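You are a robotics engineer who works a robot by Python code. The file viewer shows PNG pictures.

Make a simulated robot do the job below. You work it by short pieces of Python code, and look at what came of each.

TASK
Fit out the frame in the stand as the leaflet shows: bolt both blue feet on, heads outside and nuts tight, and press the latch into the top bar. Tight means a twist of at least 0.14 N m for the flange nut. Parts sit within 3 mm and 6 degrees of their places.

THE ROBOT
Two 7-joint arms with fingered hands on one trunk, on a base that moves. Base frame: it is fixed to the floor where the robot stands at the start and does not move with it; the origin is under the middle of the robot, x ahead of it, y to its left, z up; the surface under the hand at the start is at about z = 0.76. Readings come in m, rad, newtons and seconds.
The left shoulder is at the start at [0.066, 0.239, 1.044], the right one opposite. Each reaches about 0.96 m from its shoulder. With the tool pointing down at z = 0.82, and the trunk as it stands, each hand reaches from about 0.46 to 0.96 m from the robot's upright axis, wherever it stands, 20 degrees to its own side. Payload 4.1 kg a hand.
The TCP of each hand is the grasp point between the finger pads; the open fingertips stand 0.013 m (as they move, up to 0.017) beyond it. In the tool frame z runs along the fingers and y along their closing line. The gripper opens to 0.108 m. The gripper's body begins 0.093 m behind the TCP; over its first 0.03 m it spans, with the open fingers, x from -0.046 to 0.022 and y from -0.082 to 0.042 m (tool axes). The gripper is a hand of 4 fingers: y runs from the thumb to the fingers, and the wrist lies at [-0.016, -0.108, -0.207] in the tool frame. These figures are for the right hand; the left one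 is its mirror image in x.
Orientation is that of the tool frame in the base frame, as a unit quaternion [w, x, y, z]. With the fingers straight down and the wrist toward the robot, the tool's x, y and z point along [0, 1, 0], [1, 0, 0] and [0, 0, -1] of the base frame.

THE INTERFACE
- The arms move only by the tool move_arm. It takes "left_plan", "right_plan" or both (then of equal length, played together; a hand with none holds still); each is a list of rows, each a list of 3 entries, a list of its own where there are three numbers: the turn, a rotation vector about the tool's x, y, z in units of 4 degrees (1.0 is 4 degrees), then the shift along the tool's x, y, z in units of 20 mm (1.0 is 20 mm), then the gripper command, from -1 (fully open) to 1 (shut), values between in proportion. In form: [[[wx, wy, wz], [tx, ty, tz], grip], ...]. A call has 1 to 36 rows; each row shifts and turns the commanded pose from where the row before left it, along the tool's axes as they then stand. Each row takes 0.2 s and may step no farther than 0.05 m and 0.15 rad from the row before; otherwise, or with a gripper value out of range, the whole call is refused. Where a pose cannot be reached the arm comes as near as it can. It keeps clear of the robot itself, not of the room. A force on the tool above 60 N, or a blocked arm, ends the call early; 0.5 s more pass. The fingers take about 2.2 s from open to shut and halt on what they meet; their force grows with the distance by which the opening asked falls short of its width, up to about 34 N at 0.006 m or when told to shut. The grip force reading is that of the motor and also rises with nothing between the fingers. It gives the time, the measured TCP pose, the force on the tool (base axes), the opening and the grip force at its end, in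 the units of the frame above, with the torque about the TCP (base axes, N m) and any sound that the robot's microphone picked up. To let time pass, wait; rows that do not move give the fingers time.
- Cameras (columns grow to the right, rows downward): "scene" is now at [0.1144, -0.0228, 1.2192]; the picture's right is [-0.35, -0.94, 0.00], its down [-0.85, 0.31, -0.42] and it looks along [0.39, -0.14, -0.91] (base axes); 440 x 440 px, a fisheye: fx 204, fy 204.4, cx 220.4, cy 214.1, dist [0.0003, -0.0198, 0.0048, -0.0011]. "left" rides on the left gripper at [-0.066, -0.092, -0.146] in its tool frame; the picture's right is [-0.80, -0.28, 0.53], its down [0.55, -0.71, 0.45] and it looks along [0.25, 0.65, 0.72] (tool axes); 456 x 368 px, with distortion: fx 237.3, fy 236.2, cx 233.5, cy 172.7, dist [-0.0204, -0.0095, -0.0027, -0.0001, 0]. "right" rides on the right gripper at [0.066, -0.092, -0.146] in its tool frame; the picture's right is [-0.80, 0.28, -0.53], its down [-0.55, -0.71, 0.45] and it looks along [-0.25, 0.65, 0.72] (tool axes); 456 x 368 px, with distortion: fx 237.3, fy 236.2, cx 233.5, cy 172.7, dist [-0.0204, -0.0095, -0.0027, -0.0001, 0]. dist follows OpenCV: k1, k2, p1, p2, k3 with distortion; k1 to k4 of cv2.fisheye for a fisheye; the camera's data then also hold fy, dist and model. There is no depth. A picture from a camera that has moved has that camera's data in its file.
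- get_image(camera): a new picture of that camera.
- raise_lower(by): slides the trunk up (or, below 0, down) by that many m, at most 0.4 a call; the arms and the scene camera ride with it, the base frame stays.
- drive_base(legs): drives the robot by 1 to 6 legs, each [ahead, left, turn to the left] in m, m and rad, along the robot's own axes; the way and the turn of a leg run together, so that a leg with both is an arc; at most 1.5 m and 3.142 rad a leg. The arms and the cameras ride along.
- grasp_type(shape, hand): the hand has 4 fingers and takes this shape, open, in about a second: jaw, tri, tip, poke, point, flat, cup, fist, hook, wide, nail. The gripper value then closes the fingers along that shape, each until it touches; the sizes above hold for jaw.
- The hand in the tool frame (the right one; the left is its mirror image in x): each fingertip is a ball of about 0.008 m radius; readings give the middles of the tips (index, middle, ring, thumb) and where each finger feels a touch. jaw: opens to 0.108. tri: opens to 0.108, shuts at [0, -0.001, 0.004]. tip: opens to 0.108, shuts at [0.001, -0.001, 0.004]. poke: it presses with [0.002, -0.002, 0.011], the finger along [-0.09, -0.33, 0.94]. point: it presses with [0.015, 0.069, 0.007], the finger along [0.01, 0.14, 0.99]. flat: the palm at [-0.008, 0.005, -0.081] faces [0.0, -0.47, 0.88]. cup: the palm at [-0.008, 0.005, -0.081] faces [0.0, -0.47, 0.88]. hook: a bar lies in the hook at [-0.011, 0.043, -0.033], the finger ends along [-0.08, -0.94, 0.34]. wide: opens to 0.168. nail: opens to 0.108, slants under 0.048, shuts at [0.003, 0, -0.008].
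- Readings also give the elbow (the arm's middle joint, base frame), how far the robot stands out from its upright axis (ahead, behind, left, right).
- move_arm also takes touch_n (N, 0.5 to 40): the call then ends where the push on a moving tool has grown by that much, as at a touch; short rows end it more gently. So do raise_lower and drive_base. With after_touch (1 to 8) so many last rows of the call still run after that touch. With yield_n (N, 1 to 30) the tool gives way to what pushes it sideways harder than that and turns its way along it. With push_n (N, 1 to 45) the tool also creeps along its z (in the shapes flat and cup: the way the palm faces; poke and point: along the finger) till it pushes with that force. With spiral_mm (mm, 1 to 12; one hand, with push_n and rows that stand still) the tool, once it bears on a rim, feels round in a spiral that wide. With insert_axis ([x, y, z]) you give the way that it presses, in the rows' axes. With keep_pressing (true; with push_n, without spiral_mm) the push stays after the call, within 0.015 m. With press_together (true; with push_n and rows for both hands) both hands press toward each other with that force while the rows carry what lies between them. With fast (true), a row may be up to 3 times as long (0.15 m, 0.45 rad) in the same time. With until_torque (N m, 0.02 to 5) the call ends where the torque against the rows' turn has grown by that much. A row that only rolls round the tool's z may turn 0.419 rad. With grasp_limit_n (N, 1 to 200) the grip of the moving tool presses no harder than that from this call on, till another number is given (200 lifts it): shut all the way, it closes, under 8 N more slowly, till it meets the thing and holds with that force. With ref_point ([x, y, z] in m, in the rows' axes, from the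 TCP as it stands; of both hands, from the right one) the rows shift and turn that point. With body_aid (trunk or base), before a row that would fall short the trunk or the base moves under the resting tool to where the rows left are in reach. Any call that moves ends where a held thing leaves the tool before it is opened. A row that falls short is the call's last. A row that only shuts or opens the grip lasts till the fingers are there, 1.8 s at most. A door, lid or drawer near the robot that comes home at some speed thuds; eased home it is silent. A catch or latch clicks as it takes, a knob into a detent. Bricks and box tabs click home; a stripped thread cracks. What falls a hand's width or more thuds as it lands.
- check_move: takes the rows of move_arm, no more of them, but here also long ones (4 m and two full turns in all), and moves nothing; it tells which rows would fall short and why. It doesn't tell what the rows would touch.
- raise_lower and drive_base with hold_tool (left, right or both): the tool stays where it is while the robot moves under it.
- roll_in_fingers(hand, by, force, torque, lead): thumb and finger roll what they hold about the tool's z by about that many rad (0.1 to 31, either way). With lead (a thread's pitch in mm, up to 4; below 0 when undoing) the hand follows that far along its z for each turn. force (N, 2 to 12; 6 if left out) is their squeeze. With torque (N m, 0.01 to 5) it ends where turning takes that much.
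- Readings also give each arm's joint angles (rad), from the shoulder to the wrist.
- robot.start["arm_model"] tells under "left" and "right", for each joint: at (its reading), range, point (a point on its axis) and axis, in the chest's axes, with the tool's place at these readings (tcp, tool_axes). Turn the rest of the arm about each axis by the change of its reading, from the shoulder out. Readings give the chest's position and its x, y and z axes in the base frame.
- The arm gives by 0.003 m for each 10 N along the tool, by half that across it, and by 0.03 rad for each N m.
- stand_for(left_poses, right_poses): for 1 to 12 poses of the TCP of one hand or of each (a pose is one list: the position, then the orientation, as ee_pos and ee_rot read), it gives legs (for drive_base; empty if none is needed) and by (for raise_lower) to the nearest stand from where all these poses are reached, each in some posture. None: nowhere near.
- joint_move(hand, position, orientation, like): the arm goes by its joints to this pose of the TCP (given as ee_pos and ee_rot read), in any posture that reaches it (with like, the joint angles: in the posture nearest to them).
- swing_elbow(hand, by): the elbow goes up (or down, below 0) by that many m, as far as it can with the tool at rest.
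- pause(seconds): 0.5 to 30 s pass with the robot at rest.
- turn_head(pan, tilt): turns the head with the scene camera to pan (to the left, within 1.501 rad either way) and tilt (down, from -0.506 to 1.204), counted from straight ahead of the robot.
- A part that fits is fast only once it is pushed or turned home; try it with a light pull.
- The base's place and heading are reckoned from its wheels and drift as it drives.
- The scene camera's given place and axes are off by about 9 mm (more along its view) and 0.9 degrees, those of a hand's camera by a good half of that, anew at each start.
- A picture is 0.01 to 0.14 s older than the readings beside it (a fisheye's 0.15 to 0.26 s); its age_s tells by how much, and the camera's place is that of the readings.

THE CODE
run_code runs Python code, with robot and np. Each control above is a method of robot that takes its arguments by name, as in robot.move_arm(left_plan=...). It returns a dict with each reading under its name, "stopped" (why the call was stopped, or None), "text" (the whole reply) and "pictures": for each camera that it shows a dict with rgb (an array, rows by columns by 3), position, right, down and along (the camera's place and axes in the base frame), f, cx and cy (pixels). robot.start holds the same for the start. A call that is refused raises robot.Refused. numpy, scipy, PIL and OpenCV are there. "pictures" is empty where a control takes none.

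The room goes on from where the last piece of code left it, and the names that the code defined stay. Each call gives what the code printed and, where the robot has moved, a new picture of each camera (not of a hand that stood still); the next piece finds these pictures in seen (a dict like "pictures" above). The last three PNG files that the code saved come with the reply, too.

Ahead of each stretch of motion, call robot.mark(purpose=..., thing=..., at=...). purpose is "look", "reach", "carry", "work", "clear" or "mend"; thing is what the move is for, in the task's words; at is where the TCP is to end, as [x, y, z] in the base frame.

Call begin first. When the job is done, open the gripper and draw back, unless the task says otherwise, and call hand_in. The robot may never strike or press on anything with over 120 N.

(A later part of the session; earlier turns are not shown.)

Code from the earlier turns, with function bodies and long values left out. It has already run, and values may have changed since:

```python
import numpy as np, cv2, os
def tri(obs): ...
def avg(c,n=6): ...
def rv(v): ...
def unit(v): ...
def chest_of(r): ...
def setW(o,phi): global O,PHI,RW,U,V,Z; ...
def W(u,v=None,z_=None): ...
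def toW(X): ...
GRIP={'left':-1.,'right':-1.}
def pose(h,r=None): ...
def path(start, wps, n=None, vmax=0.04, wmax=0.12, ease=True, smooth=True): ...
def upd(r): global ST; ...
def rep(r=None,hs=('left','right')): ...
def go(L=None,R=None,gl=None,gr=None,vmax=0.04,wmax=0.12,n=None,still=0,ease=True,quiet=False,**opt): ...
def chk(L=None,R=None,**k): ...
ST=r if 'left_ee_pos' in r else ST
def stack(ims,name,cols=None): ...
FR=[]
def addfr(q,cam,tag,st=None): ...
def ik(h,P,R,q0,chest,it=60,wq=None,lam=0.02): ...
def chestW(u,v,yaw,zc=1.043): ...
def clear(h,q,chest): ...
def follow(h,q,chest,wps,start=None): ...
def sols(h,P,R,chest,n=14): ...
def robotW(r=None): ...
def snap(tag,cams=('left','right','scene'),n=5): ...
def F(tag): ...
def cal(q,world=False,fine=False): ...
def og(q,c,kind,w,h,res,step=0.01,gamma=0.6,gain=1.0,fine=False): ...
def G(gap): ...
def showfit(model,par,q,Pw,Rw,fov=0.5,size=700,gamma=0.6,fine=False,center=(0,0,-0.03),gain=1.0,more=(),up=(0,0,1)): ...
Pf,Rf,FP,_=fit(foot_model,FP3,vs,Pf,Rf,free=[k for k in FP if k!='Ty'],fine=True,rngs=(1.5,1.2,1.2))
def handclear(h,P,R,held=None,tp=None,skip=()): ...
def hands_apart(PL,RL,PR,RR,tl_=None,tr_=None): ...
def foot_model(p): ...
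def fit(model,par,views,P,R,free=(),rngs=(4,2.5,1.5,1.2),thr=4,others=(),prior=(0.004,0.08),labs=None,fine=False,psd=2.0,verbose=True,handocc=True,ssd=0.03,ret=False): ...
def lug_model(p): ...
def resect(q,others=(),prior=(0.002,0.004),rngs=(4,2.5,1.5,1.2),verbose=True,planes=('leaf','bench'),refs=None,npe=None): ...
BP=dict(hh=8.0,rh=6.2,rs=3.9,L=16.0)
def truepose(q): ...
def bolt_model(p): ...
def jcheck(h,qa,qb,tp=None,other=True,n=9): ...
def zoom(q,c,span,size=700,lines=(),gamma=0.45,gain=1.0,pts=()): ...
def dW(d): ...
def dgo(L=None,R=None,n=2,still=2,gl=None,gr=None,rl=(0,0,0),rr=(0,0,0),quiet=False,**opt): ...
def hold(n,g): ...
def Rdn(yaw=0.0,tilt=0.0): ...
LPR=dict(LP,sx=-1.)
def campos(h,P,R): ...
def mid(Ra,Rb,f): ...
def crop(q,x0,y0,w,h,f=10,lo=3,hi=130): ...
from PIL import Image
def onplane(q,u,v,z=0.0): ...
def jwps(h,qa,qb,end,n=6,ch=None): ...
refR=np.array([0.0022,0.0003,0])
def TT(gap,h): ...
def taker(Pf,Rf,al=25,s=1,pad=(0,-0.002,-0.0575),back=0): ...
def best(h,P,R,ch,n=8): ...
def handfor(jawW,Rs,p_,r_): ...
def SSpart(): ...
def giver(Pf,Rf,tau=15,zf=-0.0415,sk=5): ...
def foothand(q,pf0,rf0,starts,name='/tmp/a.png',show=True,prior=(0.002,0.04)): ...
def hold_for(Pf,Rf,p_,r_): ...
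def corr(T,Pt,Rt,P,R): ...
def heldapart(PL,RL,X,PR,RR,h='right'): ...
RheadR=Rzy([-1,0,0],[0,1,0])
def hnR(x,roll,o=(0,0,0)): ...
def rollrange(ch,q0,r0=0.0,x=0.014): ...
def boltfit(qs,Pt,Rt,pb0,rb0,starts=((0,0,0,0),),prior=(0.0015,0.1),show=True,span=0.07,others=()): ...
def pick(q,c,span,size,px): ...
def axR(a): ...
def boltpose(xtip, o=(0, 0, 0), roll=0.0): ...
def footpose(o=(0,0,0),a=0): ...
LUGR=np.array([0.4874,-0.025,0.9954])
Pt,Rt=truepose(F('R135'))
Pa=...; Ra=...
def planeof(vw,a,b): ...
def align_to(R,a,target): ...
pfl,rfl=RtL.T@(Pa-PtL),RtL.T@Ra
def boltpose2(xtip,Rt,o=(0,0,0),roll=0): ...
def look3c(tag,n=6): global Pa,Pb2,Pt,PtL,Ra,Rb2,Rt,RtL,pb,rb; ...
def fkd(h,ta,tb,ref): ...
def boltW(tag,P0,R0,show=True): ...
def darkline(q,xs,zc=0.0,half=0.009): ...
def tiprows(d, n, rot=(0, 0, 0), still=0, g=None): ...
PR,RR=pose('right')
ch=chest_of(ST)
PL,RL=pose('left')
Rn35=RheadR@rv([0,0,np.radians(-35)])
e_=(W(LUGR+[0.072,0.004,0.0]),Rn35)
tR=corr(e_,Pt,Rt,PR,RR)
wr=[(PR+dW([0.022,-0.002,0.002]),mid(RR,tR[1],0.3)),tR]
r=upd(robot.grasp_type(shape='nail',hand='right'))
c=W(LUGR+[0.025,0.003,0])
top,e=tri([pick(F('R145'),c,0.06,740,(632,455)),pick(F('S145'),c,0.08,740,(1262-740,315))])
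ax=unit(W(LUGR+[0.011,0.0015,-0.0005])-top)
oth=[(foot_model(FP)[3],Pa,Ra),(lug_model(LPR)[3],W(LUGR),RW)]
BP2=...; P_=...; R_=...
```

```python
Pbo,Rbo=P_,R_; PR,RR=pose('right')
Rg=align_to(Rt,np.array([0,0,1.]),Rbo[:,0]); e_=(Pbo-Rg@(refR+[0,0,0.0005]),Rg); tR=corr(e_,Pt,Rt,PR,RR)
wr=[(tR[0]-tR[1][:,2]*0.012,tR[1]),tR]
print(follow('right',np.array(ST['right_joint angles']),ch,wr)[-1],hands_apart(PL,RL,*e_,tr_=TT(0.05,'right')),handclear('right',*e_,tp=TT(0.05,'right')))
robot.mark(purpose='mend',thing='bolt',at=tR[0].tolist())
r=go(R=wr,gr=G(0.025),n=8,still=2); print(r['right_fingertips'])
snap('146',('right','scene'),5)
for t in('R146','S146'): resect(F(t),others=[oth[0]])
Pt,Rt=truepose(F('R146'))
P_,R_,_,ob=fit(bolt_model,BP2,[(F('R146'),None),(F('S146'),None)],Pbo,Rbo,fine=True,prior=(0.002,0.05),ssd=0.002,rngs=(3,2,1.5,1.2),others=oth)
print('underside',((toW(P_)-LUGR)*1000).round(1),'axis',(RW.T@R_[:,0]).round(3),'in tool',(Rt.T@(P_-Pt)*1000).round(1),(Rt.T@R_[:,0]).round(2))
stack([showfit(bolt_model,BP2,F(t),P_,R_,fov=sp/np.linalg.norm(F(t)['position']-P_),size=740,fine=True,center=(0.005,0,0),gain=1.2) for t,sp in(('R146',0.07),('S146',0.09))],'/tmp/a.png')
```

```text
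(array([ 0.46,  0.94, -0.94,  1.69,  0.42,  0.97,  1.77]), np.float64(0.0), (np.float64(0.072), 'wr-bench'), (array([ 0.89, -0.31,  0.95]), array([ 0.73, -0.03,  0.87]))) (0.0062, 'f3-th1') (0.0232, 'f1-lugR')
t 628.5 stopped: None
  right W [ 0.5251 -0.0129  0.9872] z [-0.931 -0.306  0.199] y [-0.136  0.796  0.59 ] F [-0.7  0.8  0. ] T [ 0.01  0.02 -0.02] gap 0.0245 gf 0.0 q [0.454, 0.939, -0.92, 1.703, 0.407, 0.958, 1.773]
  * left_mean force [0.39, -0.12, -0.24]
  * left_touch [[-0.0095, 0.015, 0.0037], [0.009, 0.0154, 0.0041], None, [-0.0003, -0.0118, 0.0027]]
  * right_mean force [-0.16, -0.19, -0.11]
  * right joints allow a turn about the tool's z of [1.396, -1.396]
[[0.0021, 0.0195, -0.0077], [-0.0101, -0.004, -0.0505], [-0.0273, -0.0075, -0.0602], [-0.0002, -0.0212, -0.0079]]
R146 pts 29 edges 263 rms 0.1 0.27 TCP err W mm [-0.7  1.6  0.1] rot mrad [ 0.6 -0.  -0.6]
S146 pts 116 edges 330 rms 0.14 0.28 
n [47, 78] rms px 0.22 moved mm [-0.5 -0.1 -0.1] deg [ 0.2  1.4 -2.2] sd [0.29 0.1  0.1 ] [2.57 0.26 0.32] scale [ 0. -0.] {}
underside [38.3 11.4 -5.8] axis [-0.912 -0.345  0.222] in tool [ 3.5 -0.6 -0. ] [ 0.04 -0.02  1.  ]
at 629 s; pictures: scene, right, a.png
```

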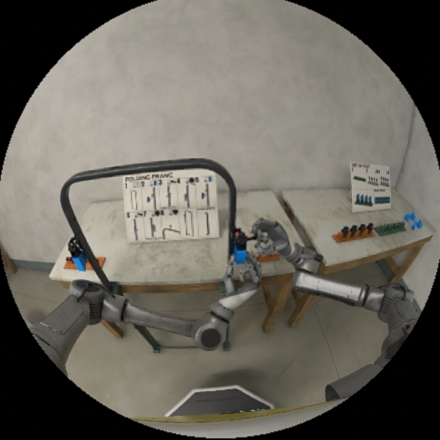

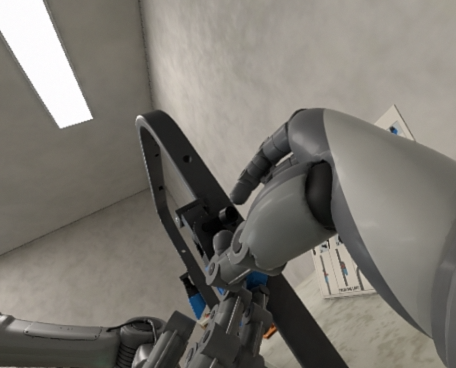

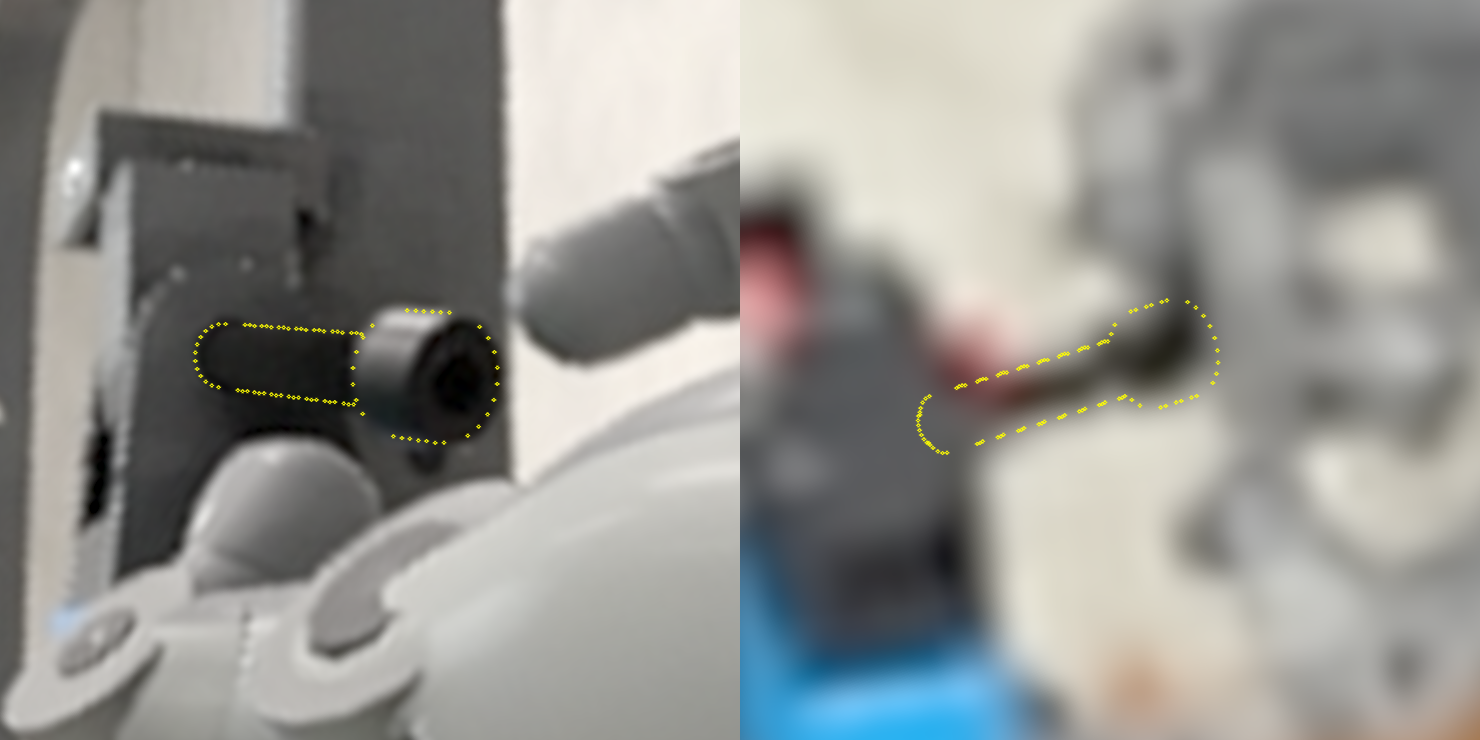

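```python
rows=[[[0,0,0],[0.001/0.02,-0.0005/0.02,0.0],GRIP['right']]]+hold(1,1.0)
r=upd(robot.move_arm(right_plan=rows,grasp_limit_n=10)); GRIP['right']=1.0; rep(r); print(r['right_fingertips'])
snap('147',('right','scene','left'),5)
for t in('R147','S147','L147'): resect(F(t),others=[oth[0]])
Pt,Rt=truepose(F('R147'))
P_,R_,_,ob=fit(bolt_model,BP2,[(F('R147'),None),(F('S147'),None)],P_,R_,fine=True,prior=(0.0015,0.04),ssd=0.002,rngs=(2,1.5,1.2),others=oth)
print('underside',((toW(P_)-LUGR)*1000).round(1),'axis',(RW.T@R_[:,0]).round(3),'in tool',(Rt.T@(P_-Pt)*1000).round(1),(Rt.T@R_[:,0]).round(2),'tip',((toW(P_+0.033*R_[:,0])-LUGR)*1000).round(1))
stack([showfit(bolt_model,BP2,F(t),P_,R_,fov=sp/np.linalg.norm(F(t)['position']-P_),size=740,fine=True,center=(0.005,0,0),gain=1.2) for t,sp in(('R147',0.07),('S147',0.09))],'/tmp/a.png')
```

```text
t 630.4 stopped: None
  left W [ 0.4856 -0.0282  0.9358] z [0.01  0.878 0.478] y [ 0.999  0.006 -0.033] F [ 0.4  0.1 -0.2] T [-0.01 -0.02 -0.01] gap 0.0229 gf 25.2 q [0.934, 0.401, -1.688, 1.731, -1.292, -1.194, 0.246]
  right W [ 0.5255 -0.0134  0.9858] z [-0.931 -0.306  0.199] y [-0.136  0.796  0.59 ] F [0.2 0.5 0.4] T [ 0.01 -0.01 -0.03] gap 0.0002 gf 9.6 q [0.452, 0.939, -0.92, 1.707, 0.407, 0.958, 1.772]
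  * left_touch [[-0.0105, 0.0147, 0.0049], [0.0089, 0.0152, 0.0034], None, [-0.0002, -0.0118, 0.0017]]
  * right joints allow a turn about the tool's z of [1.396, -1.396]
  * heard thud, thud
[[0.004, 0.0051, -0.0079], [-0.0102, -0.0041, -0.0545], [-0.0276, -0.0072, -0.062], [0.0038, -0.0057, -0.0098]]
R147 pts 29 edges 273 rms 0.1 0.28 TCP err W mm [-0.4  1.1  1.1] rot mrad [ 0.5  0.8 -0.3]
S147 pts 125 edges 331 rms 0.13 0.28 
L147 pts 0 edges 65 rms None 0.22 TCP err W mm [0.4 1.2 3. ] rot mrad [-1.4 -1.4 -2.2]
n [0, 38] rms px 0.26 moved mm [1.5 1.  1.4] deg [-0.   2.6  2.7] sd [0.57 1.13 1.03] [2.28 1.82 1.87] scale [ 0. -0.] {}
underside [39.8 12.3 -4.4] axis [-0.917 -0.298  0.266] in tool [ 4.1  1.9 -1. ] [0.05 0.04 1.  ] tip [9.6 2.5 4.4]
at 631 s; pictures: scene, right, a.png
```

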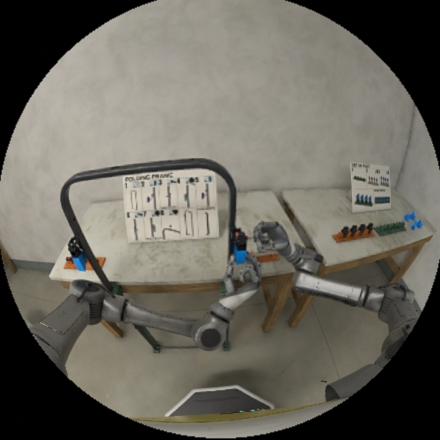

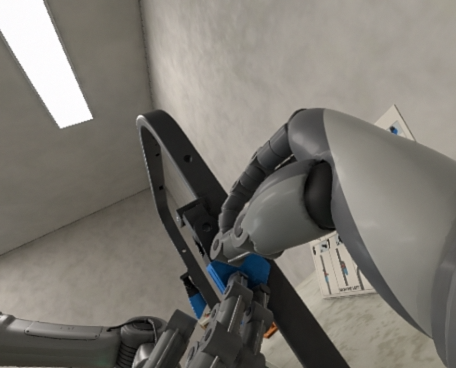

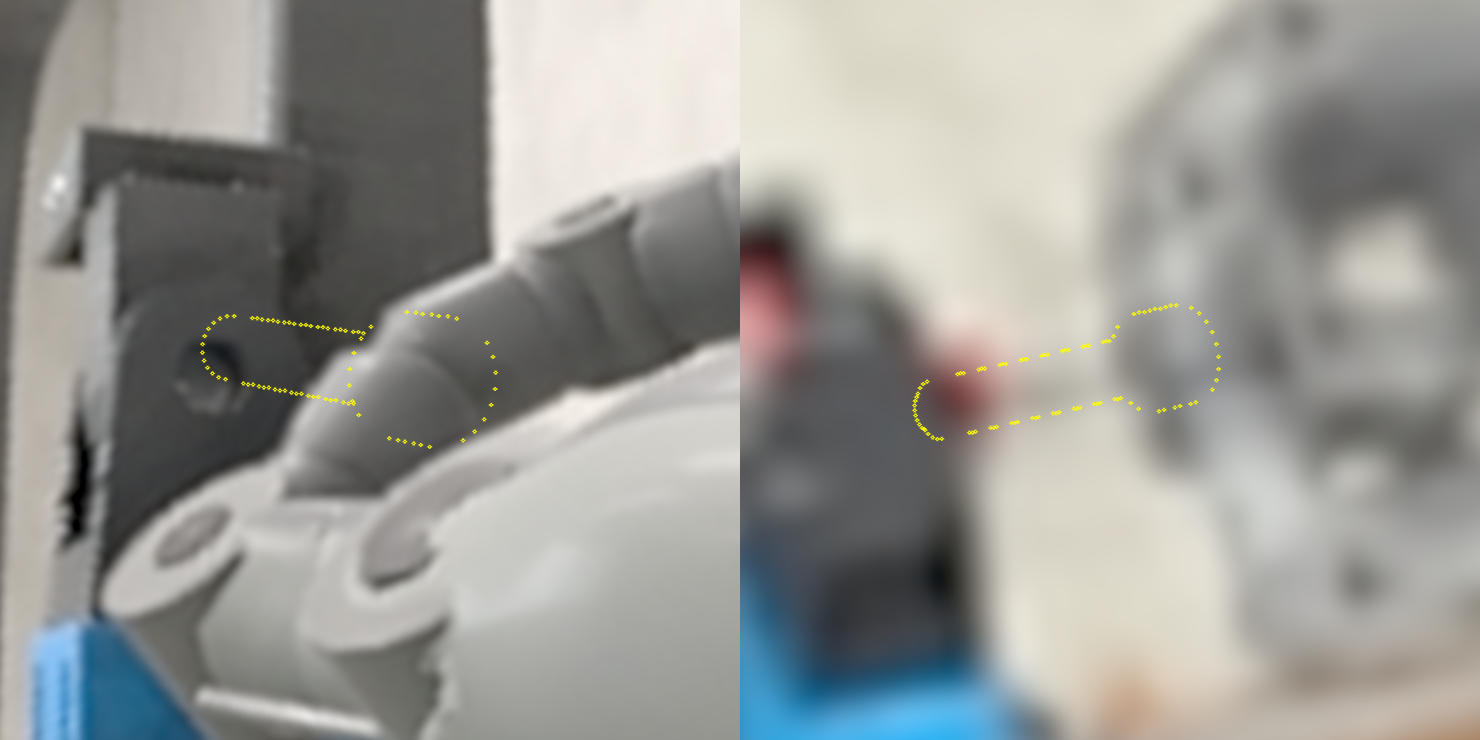

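```python
q=addfr(avg('scene',10),'scene','S148'); q['e']=F('S147')['e']
d=np.abs(q['rgb']-F('S145')['rgb']).mean(2)
im=Image.fromarray(np.clip(q['rgb'],0,255).astype('uint8')); im.resize((1320,1320),Image.LANCZOS).save('/tmp/a.png')
qc=cal(q,fine=True); print(onplane(qc,323,381,0.004),robotW(),ST['t'])
stack([crop(q,300,360,50,45,f=16,lo=20,hi=170)],'/tmp/b.png')
```

```text
[ 1.0418 -0.4145  0.004 ] [ 0.375  -0.5646  0.0146] 630.4
at 635 s; pictures: a.png, b.png
```

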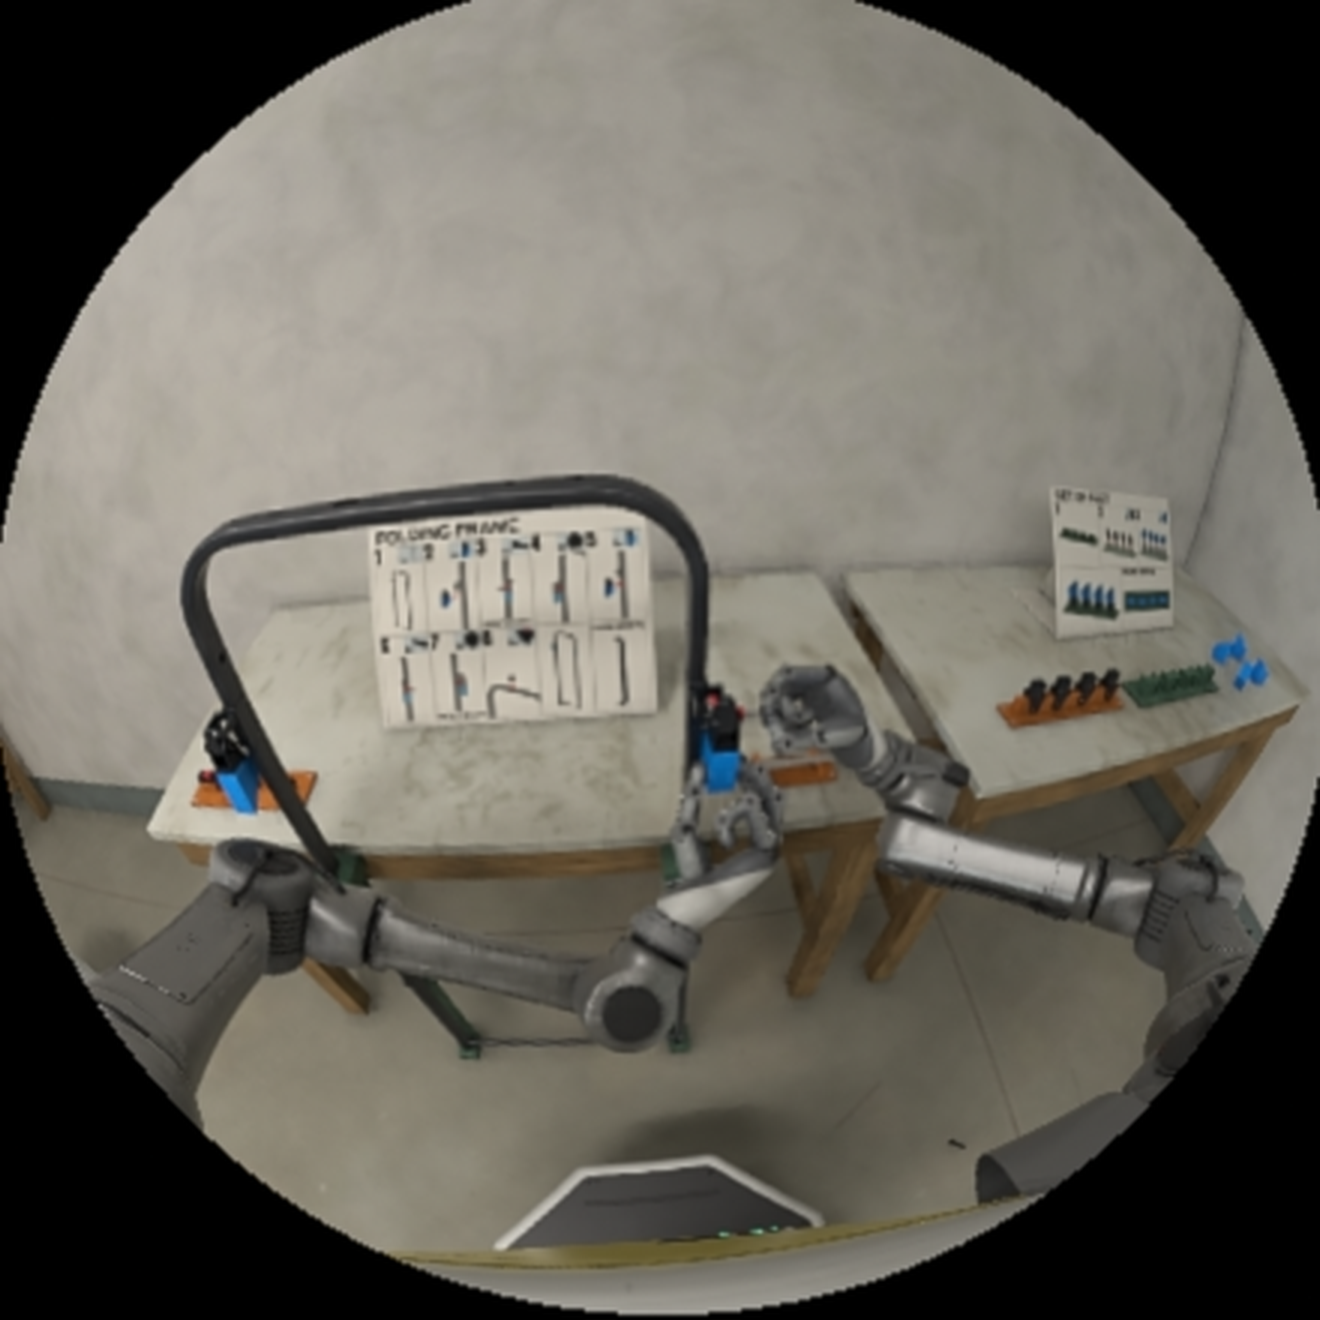

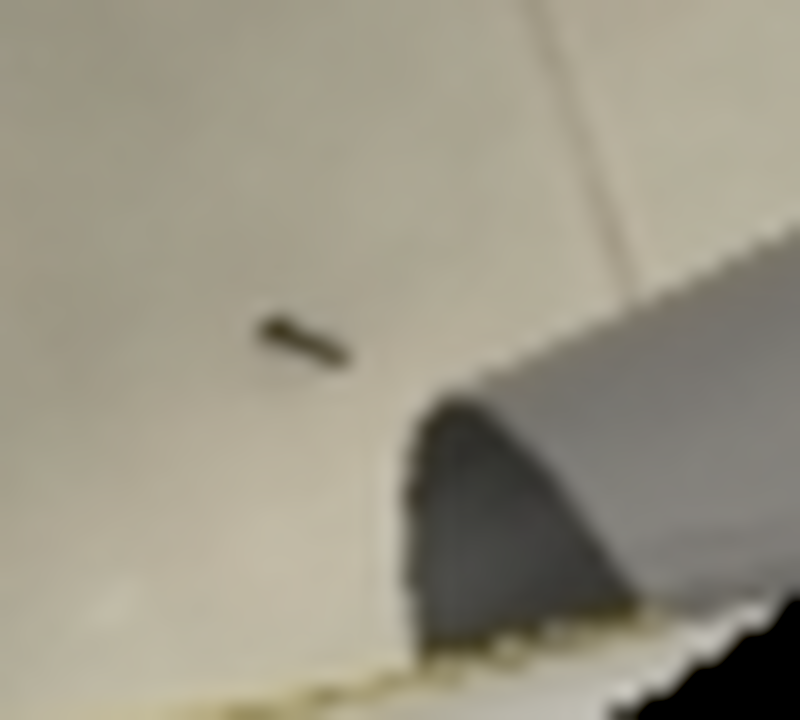

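```python
q=addfr(avg('scene',10),'scene','S149'); q['e']=F('S147')['e']; qc=cal(q,fine=True)
print(np.abs(q['rgb'][370:392,308:332]-F('S148')['rgb'][370:392,308:332]).max())
hd=onplane(qc,300+272/16-0.5,360+328/16-0.5,0.006); tp_=onplane(qc,300+345/16-0.5,360+360/16-0.5,0.004); print(hd,tp_,np.linalg.norm(tp_-hd))
a=og(q,(1.01,-0.40,0.005),'top',0.16,0.12,0.0002,step=0.02,gamma=0.8,fine=True); stack([np.array(a)],'/tmp/a.png')
d=unit((tp_-hd)*[1,1,0]); yaw=np.degrees(np.arctan2(-d[1],-d[0])); print('yaw',yaw)
c0=chest_of(ST); print(c0[0],ST['trunk travel left (down, up)'])
for dz in(-0.45,-0.53,-0.6):
    ch_=(c0[0]+[0,0,dz],c0[1]); s=sols('right',W(hd+d*0.012)*[1,1,0],Rdn(yaw,0),ch_,14)
    print(dz,[(float(x[1]),x[4].tolist(),x[5].tolist()) for x in s[:3]])
```

```text
3.6000000000000085
[ 0.9988 -0.3889  0.006 ] [ 1.0266 -0.4162  0.004 ] 0.03896303575075829
yaw 135.48411077983297
[0.8386 0.3342 1.1498] [-0.657, 0.283]
-0.45 [(0.18, [-0.05, 0.97, -0.6, 0.97, 1.59, -1.34, -2.82], [0.92, -0.47, 0.47]), (0.18, [-0.07, 0.95, -0.54, 0.97, 1.54, -1.37, -2.82], [0.92, -0.48, 0.46]), (0.18, [-0.07, 0.95, -0.53, 0.97, 1.53, -1.38, -2.82], [0.92, -0.48, 0.46])]
-0.53 [(0.34, [-0.14, 1.25, -0.69, 1.35, 1.78, -1.26, -2.66], [0.97, -0.5, 0.48]), (0.32, [-0.31, 0.9, -0.03, 1.33, 1.29, -1.69, -2.68], [0.91, -0.56, 0.39]), (0.29, [0.01, 1.32, -0.97, 1.34, 1.94, -1.13, -2.71], [0.98, -0.46, 0.5])]
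-0.6 [(0.4, [-0.24, 1.43, -0.63, 1.56, 1.87, -1.24, -2.6], [0.99, -0.5, 0.48]), (0.39, [-0.2, 1.45, -0.69, 1.56, 1.9, -1.21, -2.61], [0.99, -0.5, 0.48]), (0.33, [-0.44, 1.07, -0.0, 1.56, 1.47, -1.68, -2.56], [0.95, -0.58, 0.38])]
at 639 s; pictures: a.png
```

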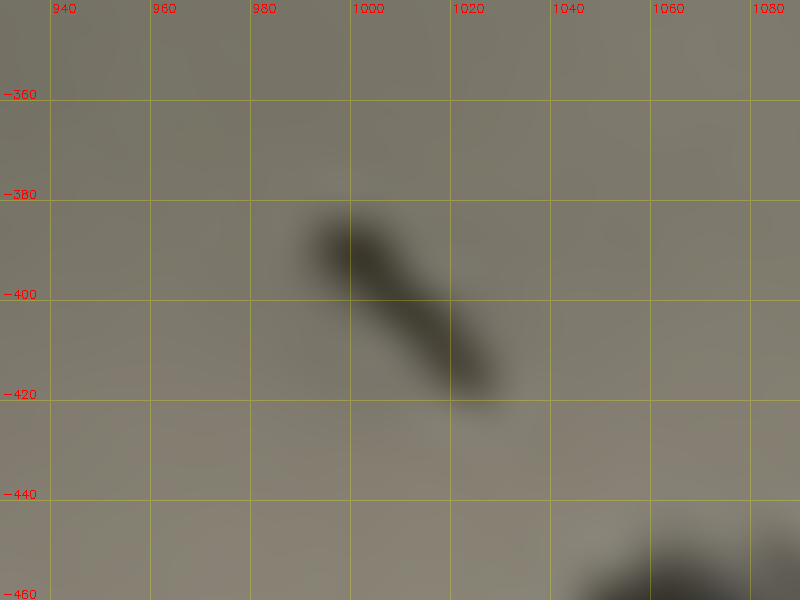

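```python
snapS=[q for q in FR if q['tag']=='S115' or q['tag']=='S116']
X,e=tri([(cal(F('S108')),217,386),(cal(F('S116')),222,368)]); print('base top edge',toW(X),e)
def Rlat(tilt,yaw=0): return Rdn(yaw,tilt)
def latpose(x,tilt,o=(0,0,0)):
    R=Rlat(tilt); return W(LUGR+np.array([x,0,0])+o)-R@np.array([0.0025,0,-0.004]),R
eL=footpose()
for zc in(1.15,1.25,1.32):
    ch_=chestW(0.375,-0.5646,0.0146,zc); print(zc,'L',best('left',*eL,ch_,5)[:4])
    for tilt in(0,20,35,50):
        e_=latpose(0.022,tilt); b=sols('right',*e_,ch_,14)
        print('   ',tilt,[(float(x[1]),float(x[2]),x[4].tolist()) for x in b[:1]],[(float(x[1]),x[4].tolist()) for x in b if x[4][5]>0][:1],hands_apart(*eL,*e_),handclear('right',*e_))
```

```text
base top edge [-0.0786 -0.3319  0.3414] [array([2.4, 0.5]), array([-4.5, -1. ])]
1.15 L (0.7, 0.041, 'wr-lugR', [0.46, 0.3, -1.12, 1.68, -1.73, -0.61, 0.25])
    0 [(0.06, 0.011, [0.98, 0.87, -0.81, 2.45, 0.82, -1.9, 1.45])] [] (0.034, 'f3-th1') (0.0003, 'th1-lugR')
    20 [(0.11, 0.026, [0.49, -0.26, -0.23, 2.4, -0.47, -1.9, 0.04])] [] (0.0318, 'f3-th1') (0.0003, 'th1-lugR')
    35 [(0.05, 0.032, [0.28, -0.12, -0.42, 2.46, -0.5, -1.55, 0.2])] [] (0.03, 'f3-th1') (0.0003, 'th1-lugR')
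    50 [(0.08, 0.038, [0.21, 0.32, -0.68, 2.43, -0.68, -1.28, 0.76])] [] (0.028, 'f3-th1') (0.0003, 'th1-lugR')
1.25 L (0.52, 0.041, 'wr-lugR', [0.3, 0.22, -0.96, 1.46, -2.35, -0.57, 0.76])
    0 [(0.14, 0.011, [0.69, 0.72, -0.82, 2.38, 0.46, -1.85, 1.27])] [(0.36, [0.97, 0.94, -0.85, 2.15, -2.36, 1.61, -1.91])] (0.034, 'f3-th1') (0.0003, 'th1-lugR')
    20 [(0.16, 0.026, [0.23, 0.1, -0.5, 2.35, -0.34, -1.64, 0.47])] [] (0.0318, 'f3-th1') (0.0003, 'th1-lugR')
    35 [(0.17, 0.032, [0.13, 0.32, -0.68, 2.34, -0.54, -1.32, 0.77])] [] (0.03, 'f3-th1') (0.0003, 'th1-lugR')
    50 [(0.29, 0.038, [-0.03, 0.3, -0.66, 2.22, -0.88, -0.91, 0.96])] [(0.05, [-0.04, 0.33, -0.31, 2.46, 2.76, 0.95, -2.58])] (0.028, 'f3-th1') (0.0003, 'th1-lugR')
1.32 L (0.62, 0.041, 'wr-lugR', [0.42, 0.22, -1.19, 1.19, -2.21, -0.86, 0.79])
    0 [(0.23, 0.011, [0.53, 0.65, -0.85, 2.28, 0.27, -1.73, 1.17])] [(0.28, [1.96, 0.67, -2.29, 2.09, -2.42, 0.85, -0.86])] (0.034, 'f3-th1') (0.0003, 'th1-lugR')
    20 [(0.26, 0.026, [0.13, 0.27, -0.62, 2.25, -0.35, -1.43, 0.7])] [] (0.0318, 'f3-th1') (0.0003, 'th1-lugR')
    35 [(0.33, 0.032, [0.0, 0.31, -0.68, 2.19, -0.65, -1.08, 0.87])] [] (0.03, 'f3-th1') (0.0003, 'th1-lugR')
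    50 [(0.47, 0.038, [0.07, 0.56, -0.88, 2.05, -1.06, -1.01, 1.46])] [(0.15, [0.11, 0.63, -0.69, 2.36, 2.43, 1.1, -2.02])] (0.028, 'f3-th1') (0.0003, 'th1-lugR')
at 639 s; pictures: none, as the robot has not moved
```

```python
ch=chest_of(ST); qR=np.array(ST['right_joint angles']); qL=np.array(ST['left_joint angles']); PR,RR=pose('right'); PL,RL=pose('left')
BF=np.array([1.0075,-0.3995,0.0]); RB=Rdn(132,0); DZ=0.55
H=(W(BF+[0,0,DZ+0.13]),RB)
for seed in([-0.2,1.4,-0.65,1.6,-1.3,1.24,0.54],[-0.2,1.4,-0.65,1.6,1.85,-1.24,-2.6]):
    q,e=ik('right',*H,seed,ch,80); print(q.round(2),e,clear('right',q,ch))
qH,e=ik('right',*H,[-0.2,1.4,-0.65,1.6,-1.3,1.24,0.54],ch,80)
jcheck('right',qR,qH)
wl=[(PL+dW([0,-0.015,0]),RL),(PL+dW([0,-0.04,0.003]),RL),(W(0.43,-0.115,0.99),RL),(W(0.40,-0.125,1.04),rv(-U*0.2)@RL)]
for x,w in zip(follow('left',qL,ch,wl),wl): print('L',x,handclear('left',*w,held=foot_model(FP)[0][::3]@rfl.T+pfl),toW(campos('left',*w)))
```

```text
[-0.44  1.57 -0.55  1.35 -1.03  1.28  0.2 ] 5.856594484168091e-05 (np.float64(0.322), 'wr-bench', array([ 1.  , -0.52,  1.14]), array([ 1.08, -0.32,  0.89]))
[-0.37  1.66 -0.53  1.72  2.08 -1.17 -2.59] 1.5097827498105533e-05 (np.float64(0.322), 'wr-bench', array([ 1.  , -0.5 ,  1.17]), array([ 1.08, -0.32,  0.89]))
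0.0 [ 0.525 -0.016  0.988] [-0.93 -0.31  0.2 ] (0.0265, 'f1-lugR') (np.float64(0.072), 'wr-lugR') 0.334 (0.0275, 'f3-th1')
0.12 [ 0.565 -0.04   0.925] [-0.98 -0.2  -0.08] (0.0821, 'wrist-bench') (np.float64(0.081), 'wr-bench') 0.323 (0.0211, 'f2-th1')
0.25 [ 0.61  -0.071  0.862] [-0.93 -0.09 -0.35] (0.0979, 'wrist-bench') (np.float64(0.102), 'wr-bench') 0.312 (0.0714, 'f0-f1')
0.38 [ 0.662 -0.109  0.802] [-0.81 -0.01 -0.59] (0.1201, 'wrist-bench') (np.float64(0.125), 'wr-bench') 0.304 (0.1214, 'palm-f0')
0.5 [ 0.722 -0.156  0.749] [-0.64  0.05 -0.77] (0.1548, 'wrist-bench') (np.float64(0.159), 'wr-bench') 0.302 (0.1869, 'palm-f0')
0.62 [ 0.788 -0.21   0.707] [-0.45  0.08 -0.89] (0.1972, 'wrist-bench') (np.float64(0.205), 'wr-bench') 0.311 (0.2643, 'palm-palm')
0.75 [ 0.859 -0.271  0.68 ] [-0.27  0.08 -0.96] (0.2437, 'wrist-bench') (np.float64(0.248), 'wr-bench') 0.333 (0.338, 'palm-f3')
0.88 [ 0.933 -0.335  0.671] [-0.12  0.05 -0.99] (0.2868, 'wrist-bench') (np.float64(0.286), 'wr-bench') 0.371 (0.4174, 'palm-f3')
1.0 [ 1.007 -0.4    0.68 ] [ 0.  0. -1.] (0.3229, 'wrist-bench') (np.float64(0.322), 'wr-bench') 0.402 (0.4988, 'palm-wrist')
L (array([ 0.92,  0.4 , -1.7 ,  1.76, -1.3 , -1.21,  0.22]), np.float64(0.0), (np.float64(0.054), 'wr-lugR'), (array([ 0.06, -0.18,  0.93]), array([ 0.38, -0.23,  0.85]))) (0.0009, 'held-lugR') [ 0.3875 -0.1481  0.8094]
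L (array([ 0.89,  0.39, -1.71,  1.81, -1.3 , -1.24,  0.15]), np.float64(0.0), (np.float64(0.077), 'wr-lugR'), (array([ 0.06, -0.18,  0.92]), array([ 0.38, -0.26,  0.86]))) (0.0126, 'held-lugR') [ 0.3875 -0.1731  0.8124]
L (array([ 0.87,  0.52, -1.73,  2.11, -1.3 , -1.29, -0.02]), np.float64(0.0), (np.float64(0.094), 'wr-lugR'), (array([ 0.01, -0.19,  0.94]), array([ 0.32, -0.31,  0.91]))) (0.0505, 'held-tubeR') [ 0.3319 -0.2199  0.8636]
L (array([ 0.89,  0.58, -1.67,  2.41, -1.02, -1.35, -0.18]), np.float64(0.0), (np.float64(0.091), 'up-lugL'), (array([-0.01, -0.19,  0.95]), array([ 0.29, -0.33,  1.  ]))) (0.0721, 'held-tubeR') [ 0.3019 -0.2529  0.937 ]
at 639 s; pictures: none, as the robot has not moved
```

```python
wr=jwps('right',qR,qH,H); wr=[(PR+dW([0.035,-0.003,0]),RR)]+[(p+dW([0.04*(1-k/5),-0.01*(1-k/5),0.015*(1-k/5)]),T) for k,(p,T) in enumerate(wr)]
wl=[(PL+dW([0,-0.015,0]),RL),(PL+dW([0,-0.045,0.002]),RL),(W(0.44,-0.12,0.985),RL),(W(0.41,-0.125,1.04),rv(-U*0.17)@RL)]
n=max(path((PR,RR),wr),18); pl,pr=path((PL,RL),wl,n),path((PR,RR),wr,n); Xl=foot_model(FP)[0][::3]@rfl.T+pfl
print(n,min(hands_apart(*a,*b)[0] for a,b in zip(pl,pr)),[handclear('left',*a,held=Xl,skip=('lugR',))[0] for a in pl])
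print([x[:2] for x in follow('right',qR,ch,wr)][-1]); chk(L=wl,R=wr,n=n)
robot.mark(purpose='mend',thing='bolt',at=W(BF+[0,0,0.004]).tolist())
r=go(L=wl,R=wr,gr=G(0.03),n=n); print(toW(r['left_elbow']),toW(r['right_elbow']))
```

```text
24 0.0391 [0.0024, 0.0026, 0.0096, 0.0137, 0.0189, 0.0253, 0.0283, 0.0308, 0.0338, 0.0366, 0.039, 0.0409, 0.0438, 0.0476, 0.0516, 0.0543, 0.054, 0.0541, 0.0552, 0.0569, 0.059, 0.062, 0.0652, 0.067]
(array([-0.2 ,  1.67, -0.95,  1.38, -0.85,  1.16,  0.11]), np.float64(0.0))
24 rows: every row is in reach
t 648.2 stopped: None
  left W [ 0.4102 -0.1263  1.04  ] z [0.007 0.945 0.326] y [ 1.     0.003 -0.03 ] F [-0.4 -0.4 -1.5] T [ 0.02 -0.    0.03] gap 0.0231 gf 25.2 q [0.883, 0.553, -1.663, 2.375, -1.051, -1.344, -0.19]
  right W [ 1.0077 -0.404   0.6823] z [-0.002  0.001 -1.   ] y [-0.745 -0.668  0.001] F [ 0.3 -0.4 -0.4] T [-0.01 -0.03  0.01] gap 0.0301 gf 0.0 q [-0.229, 1.682, -0.932, 1.393, -0.843, 1.148, 0.108]
  * left_touch [[-0.0097, 0.0148, 0.0035], [0.0096, 0.0146, 0.0038], None, [-0.0001, -0.0119, 0.0016]]
  * left joints allow a turn about the tool's z of [0.873, -3.142]
  * right joints allow a turn about the tool's z of [2.967, -2.443]
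[-0.0028 -0.1928  0.9465] [ 0.9959 -0.4914  1.1659]
at 648 s; pictures: scene, right, left
```

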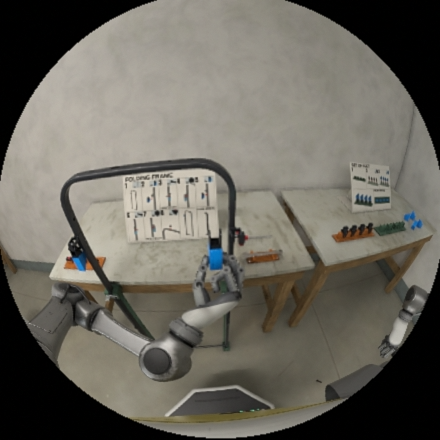

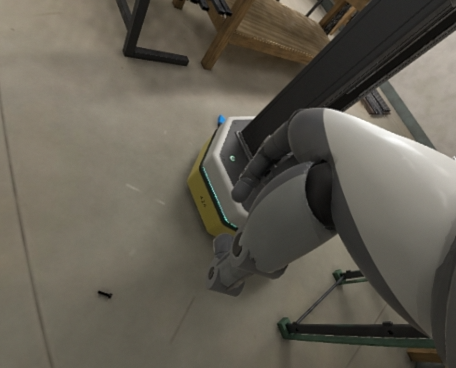

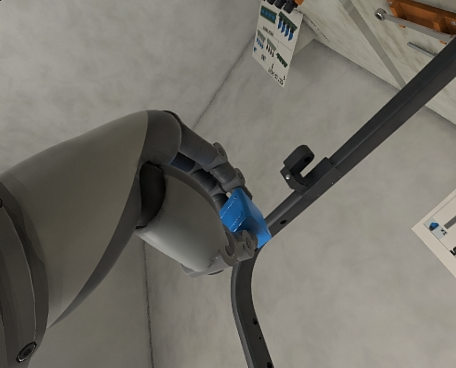

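```python
snap('150',('right',),4)
robot.mark(purpose='mend',thing='bolt',at=W(BF+[0,0,0.004]).tolist())
r=upd(robot.raise_lower(by=-0.4)); print(r['stopped'])
if not r['stopped']: r=upd(robot.raise_lower(by=-0.16))
rep(r); snap('151',('right',),6)
stack([np.array(og(F(t),(1.01,-0.40,0.005),'top',0.09,0.08,0.000125,step=0.01,gamma=0.7)) for t in('R150','R151')],'/tmp/a.png')
```

```text
None
t 656.1 stopped: None
  left W [ 0.4105 -0.1269  0.4804] z [0.007 0.947 0.323] y [ 1.     0.003 -0.031] F [-0.9 -0.  -0.6] T [-0.02  0.02  0.02] gap 0.0231 gf 25.1 q [0.888, 0.553, -1.67, 2.368, -1.052, -1.347, -0.182]
  right W [ 1.0082 -0.4052  0.1221] z [-0.001 -0.002 -1.   ] y [-0.746 -0.666  0.002] F [-0.4 -0.6  0.3] T [-0.03  0.01  0.02] gap 0.0301 gf 0.1 q [-0.211, 1.677, -0.948, 1.386, -0.841, 1.148, 0.106]
  * left_touch [[-0.0094, 0.0151, 0.0043], [0.0093, 0.0151, 0.0045], None, [-0.0001, -0.0119, 0.0024]]
at 656 s; pictures: scene, right, left, a.png
```

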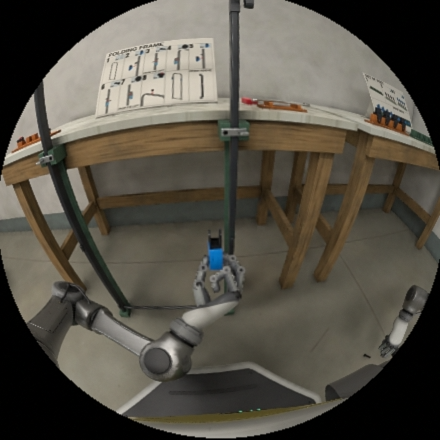

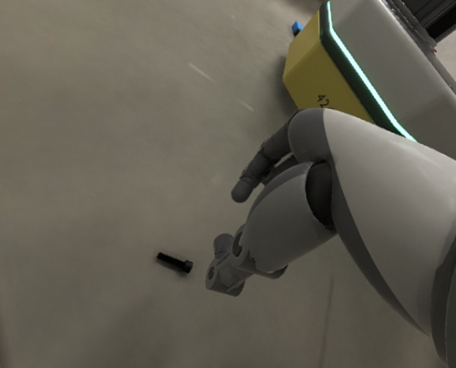

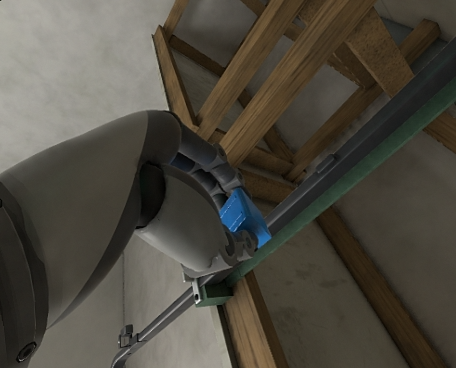

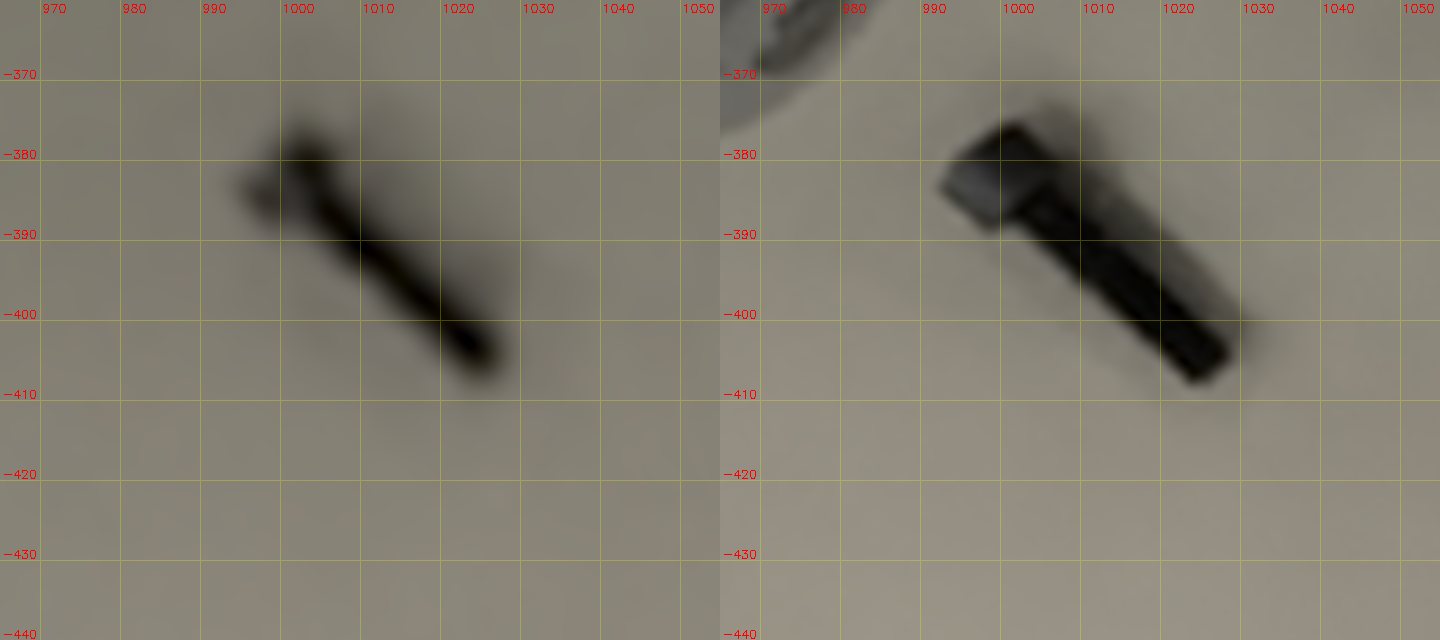

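```python
BF=np.array([1.0083,-0.3895,0.0]); RB=Rdn(137,0); refN=np.array([0.0027,-0.0004,0])
Pn=W(BF+[0,0,0.024])-RB@refN
r=go(R=[(Pn+dW([0,-0.002,0.04]),RB),(Pn,RB)],gr=G(0.019),n=7,still=2,vmax=0.03); print(r['right_fingertips'])
snap('152',('right',),8); q=F('R152'); Pt,Rt=truepose(q)
def floorbolt(q,P0,d):
    R0=axR(unit(dW([d[0],d[1],-0.075]))); P_,R_,_,ob=fit(bolt_model,dict(BP,rs=3.5,rh=6.1,hh=7.3),[(q,None)],W(P0),R0,fine=True,prior=(0.003,0.08),ssd=0.002,rngs=(5,3,2,1.5,1.2)); return P_,R_
P_,R_=floorbolt(q,[1.0025,-0.384,0.0062],[0.731,-0.682]); print(toW(P_),RW.T@R_[:,0],'in tool',(Rt.T@(P_-Pt)*1000).round(1),(Rt.T@R_[:,0]).round(3))
stack([showfit(bolt_model,dict(BP,rs=3.5,rh=6.1,hh=7.3),q,P_,R_,fov=0.4,size=700,fine=True,center=(0.01,0,0),gain=1.3),np.array(og(q,(1.01,-0.39,0.005),'top',0.08,0.08,0.000125,step=0.01,gamma=0.7))],'/tmp/a.png')
```

```text
t 659.2 stopped: None
  right W [ 1.0065 -0.387   0.0244] z [-0.004  0.002 -1.   ] y [-0.677 -0.736  0.001] F [0.1 0.3 0.5] T [-0.01 -0.02 -0.01] gap 0.0188 gf 0.0 q [-0.042, 1.398, -1.012, 1.11, -1.044, 1.21, 0.077]
  * left_mean force [-0.28, -0.12, -0.35]
  * left_touch [[-0.0089, 0.0151, 0.0042], [0.0092, 0.0147, 0.0046], None, [-0.0002, -0.0118, 0.0017]]
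  * right_mean force [0.33, 0.12, 0.02]
  * right joints allow a turn about the tool's z of [4.189, -2.269]
[[0.0018, 0.0172, -0.009], [-0.0099, -0.0037, -0.0516], [-0.0269, -0.0076, -0.0597], [0.001, -0.0181, -0.0087]]
n [49] rms px 0.15 moved mm [-0.5  0.5 -1.5] deg [0.6 0.9 0.4] sd [0.95 0.78 1.99] [3.42 3.5  1.78] scale [-0.] {}
[ 1.002  -0.3835  0.0047] [ 0.7325 -0.6748 -0.0901] in tool [-3.8  0.7 19.8] [ 0.996 -0.001  0.087]
at 659 s; pictures: scene, right, a.png
```

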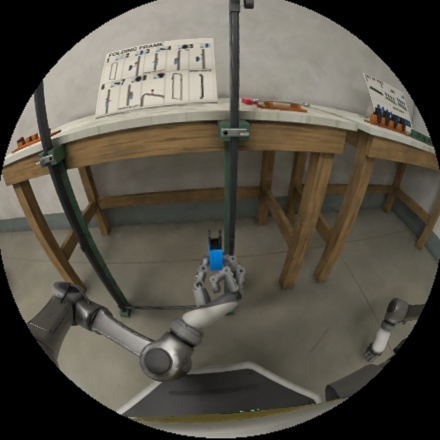

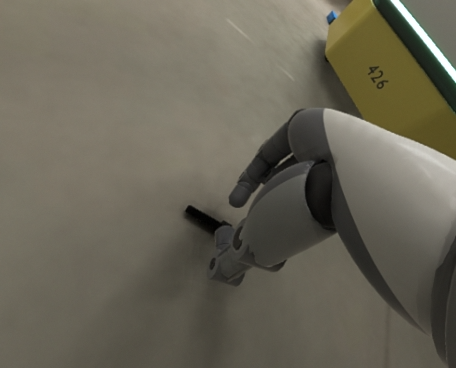

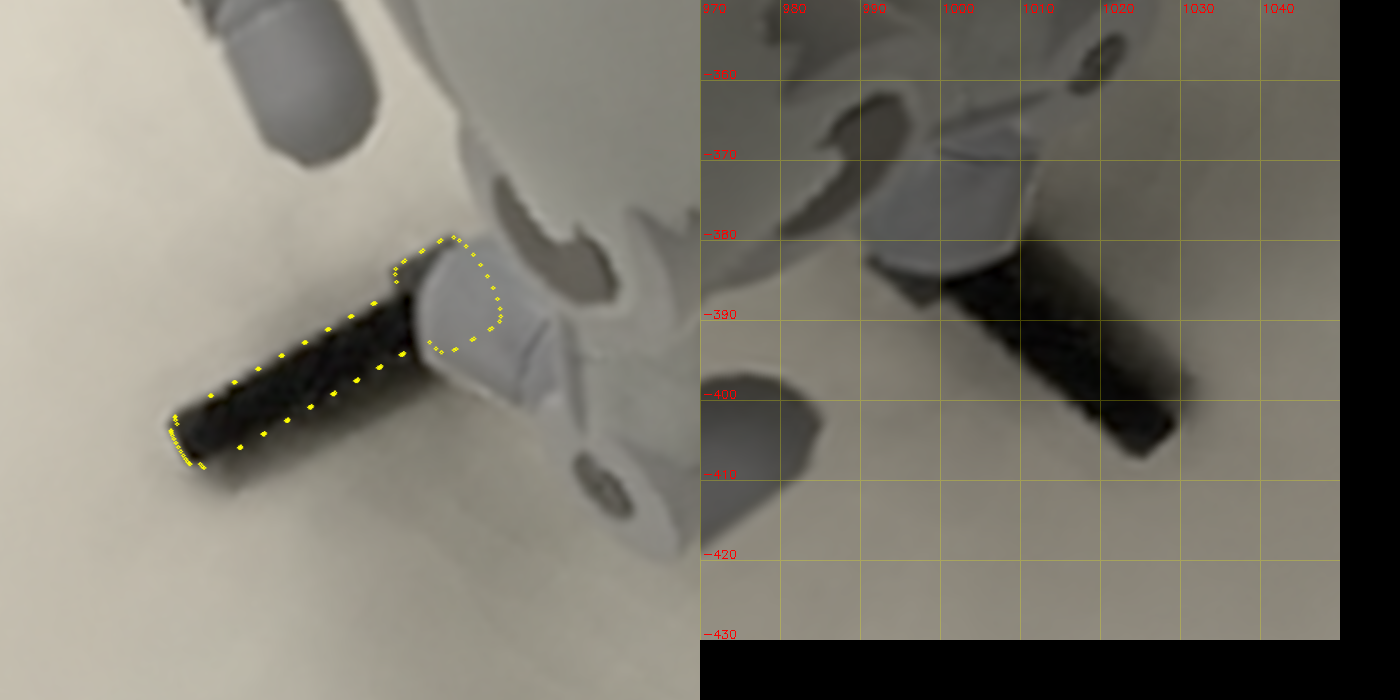

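```python
g=GRIP['right']; rows=[[[0,0,0],[0.0012/0.02/3,0.0005/0.02/3,0.0195/0.02/3],g]]*3
r=upd(robot.move_arm(right_plan=rows))
r=upd(robot.move_arm(right_plan=hold(9,g),push_n=3)); rep(r,['right']); print(r['right_fingertips'])
snap('153',('right',),6); q=F('R153'); Pt,Rt=truepose(q)
P_,R_=floorbolt(q,[1.0025,-0.384,0.0062],[0.731,-0.682]); print('in tool',(Rt.T@(P_-Pt)*1000).round(1),(Rt.T@R_[:,0]).round(3))
stack([zoom(q,Pt,0.07,size=700,gain=1.3),showfit(bolt_model,dict(BP,rs=3.5,rh=6.1,hh=7.3),q,P_,R_,fov=0.4,size=700,fine=True,center=(0.01,0,0),gain=1.3)],'/tmp/a.png')
```

```text
t 662.6 stopped: None
  right W [ 1.0068 -0.3895  0.0013] z [-0.004 -0.    -1.   ] y [-0.677 -0.736  0.003] F [-1.1 -0.1  3.6] T [-0.03 -0.   -0.01] gap 0.018 gf 0.0 q [-0.023, 1.339, -1.026, 1.031, -1.056, 1.215, 0.051]
  * left_mean force [0.1, 0.03, -0.19]
  * left_touch [[-0.0093, 0.0155, 0.0035], [0.009, 0.0155, 0.0033], None, [0.0, -0.012, 0.0015]]
  * right_mean force [-0.24, -0.32, 2.08]
  * right_touch [[0.0058, 0.0144, 0.0006], None, None, None]
  * right joints allow a turn about the tool's z of [4.189, -2.269]
[[0.0026, 0.0176, -0.0076], [-0.0099, -0.0037, -0.0516], [-0.0269, -0.0076, -0.0597], [0.001, -0.0181, -0.0087]]
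n [34] rms px 0.2 moved mm [-0.8  1.6 -2.4] deg [ 0.   0.1 -0.9] sd [1.23 0.99 2.15] [3.82 3.57 2.09] scale [-0.] {}
in tool [-5.9  0.1 -1.5] [0.997 0.021 0.072]
at 663 s; pictures: scene, right, a.png
```

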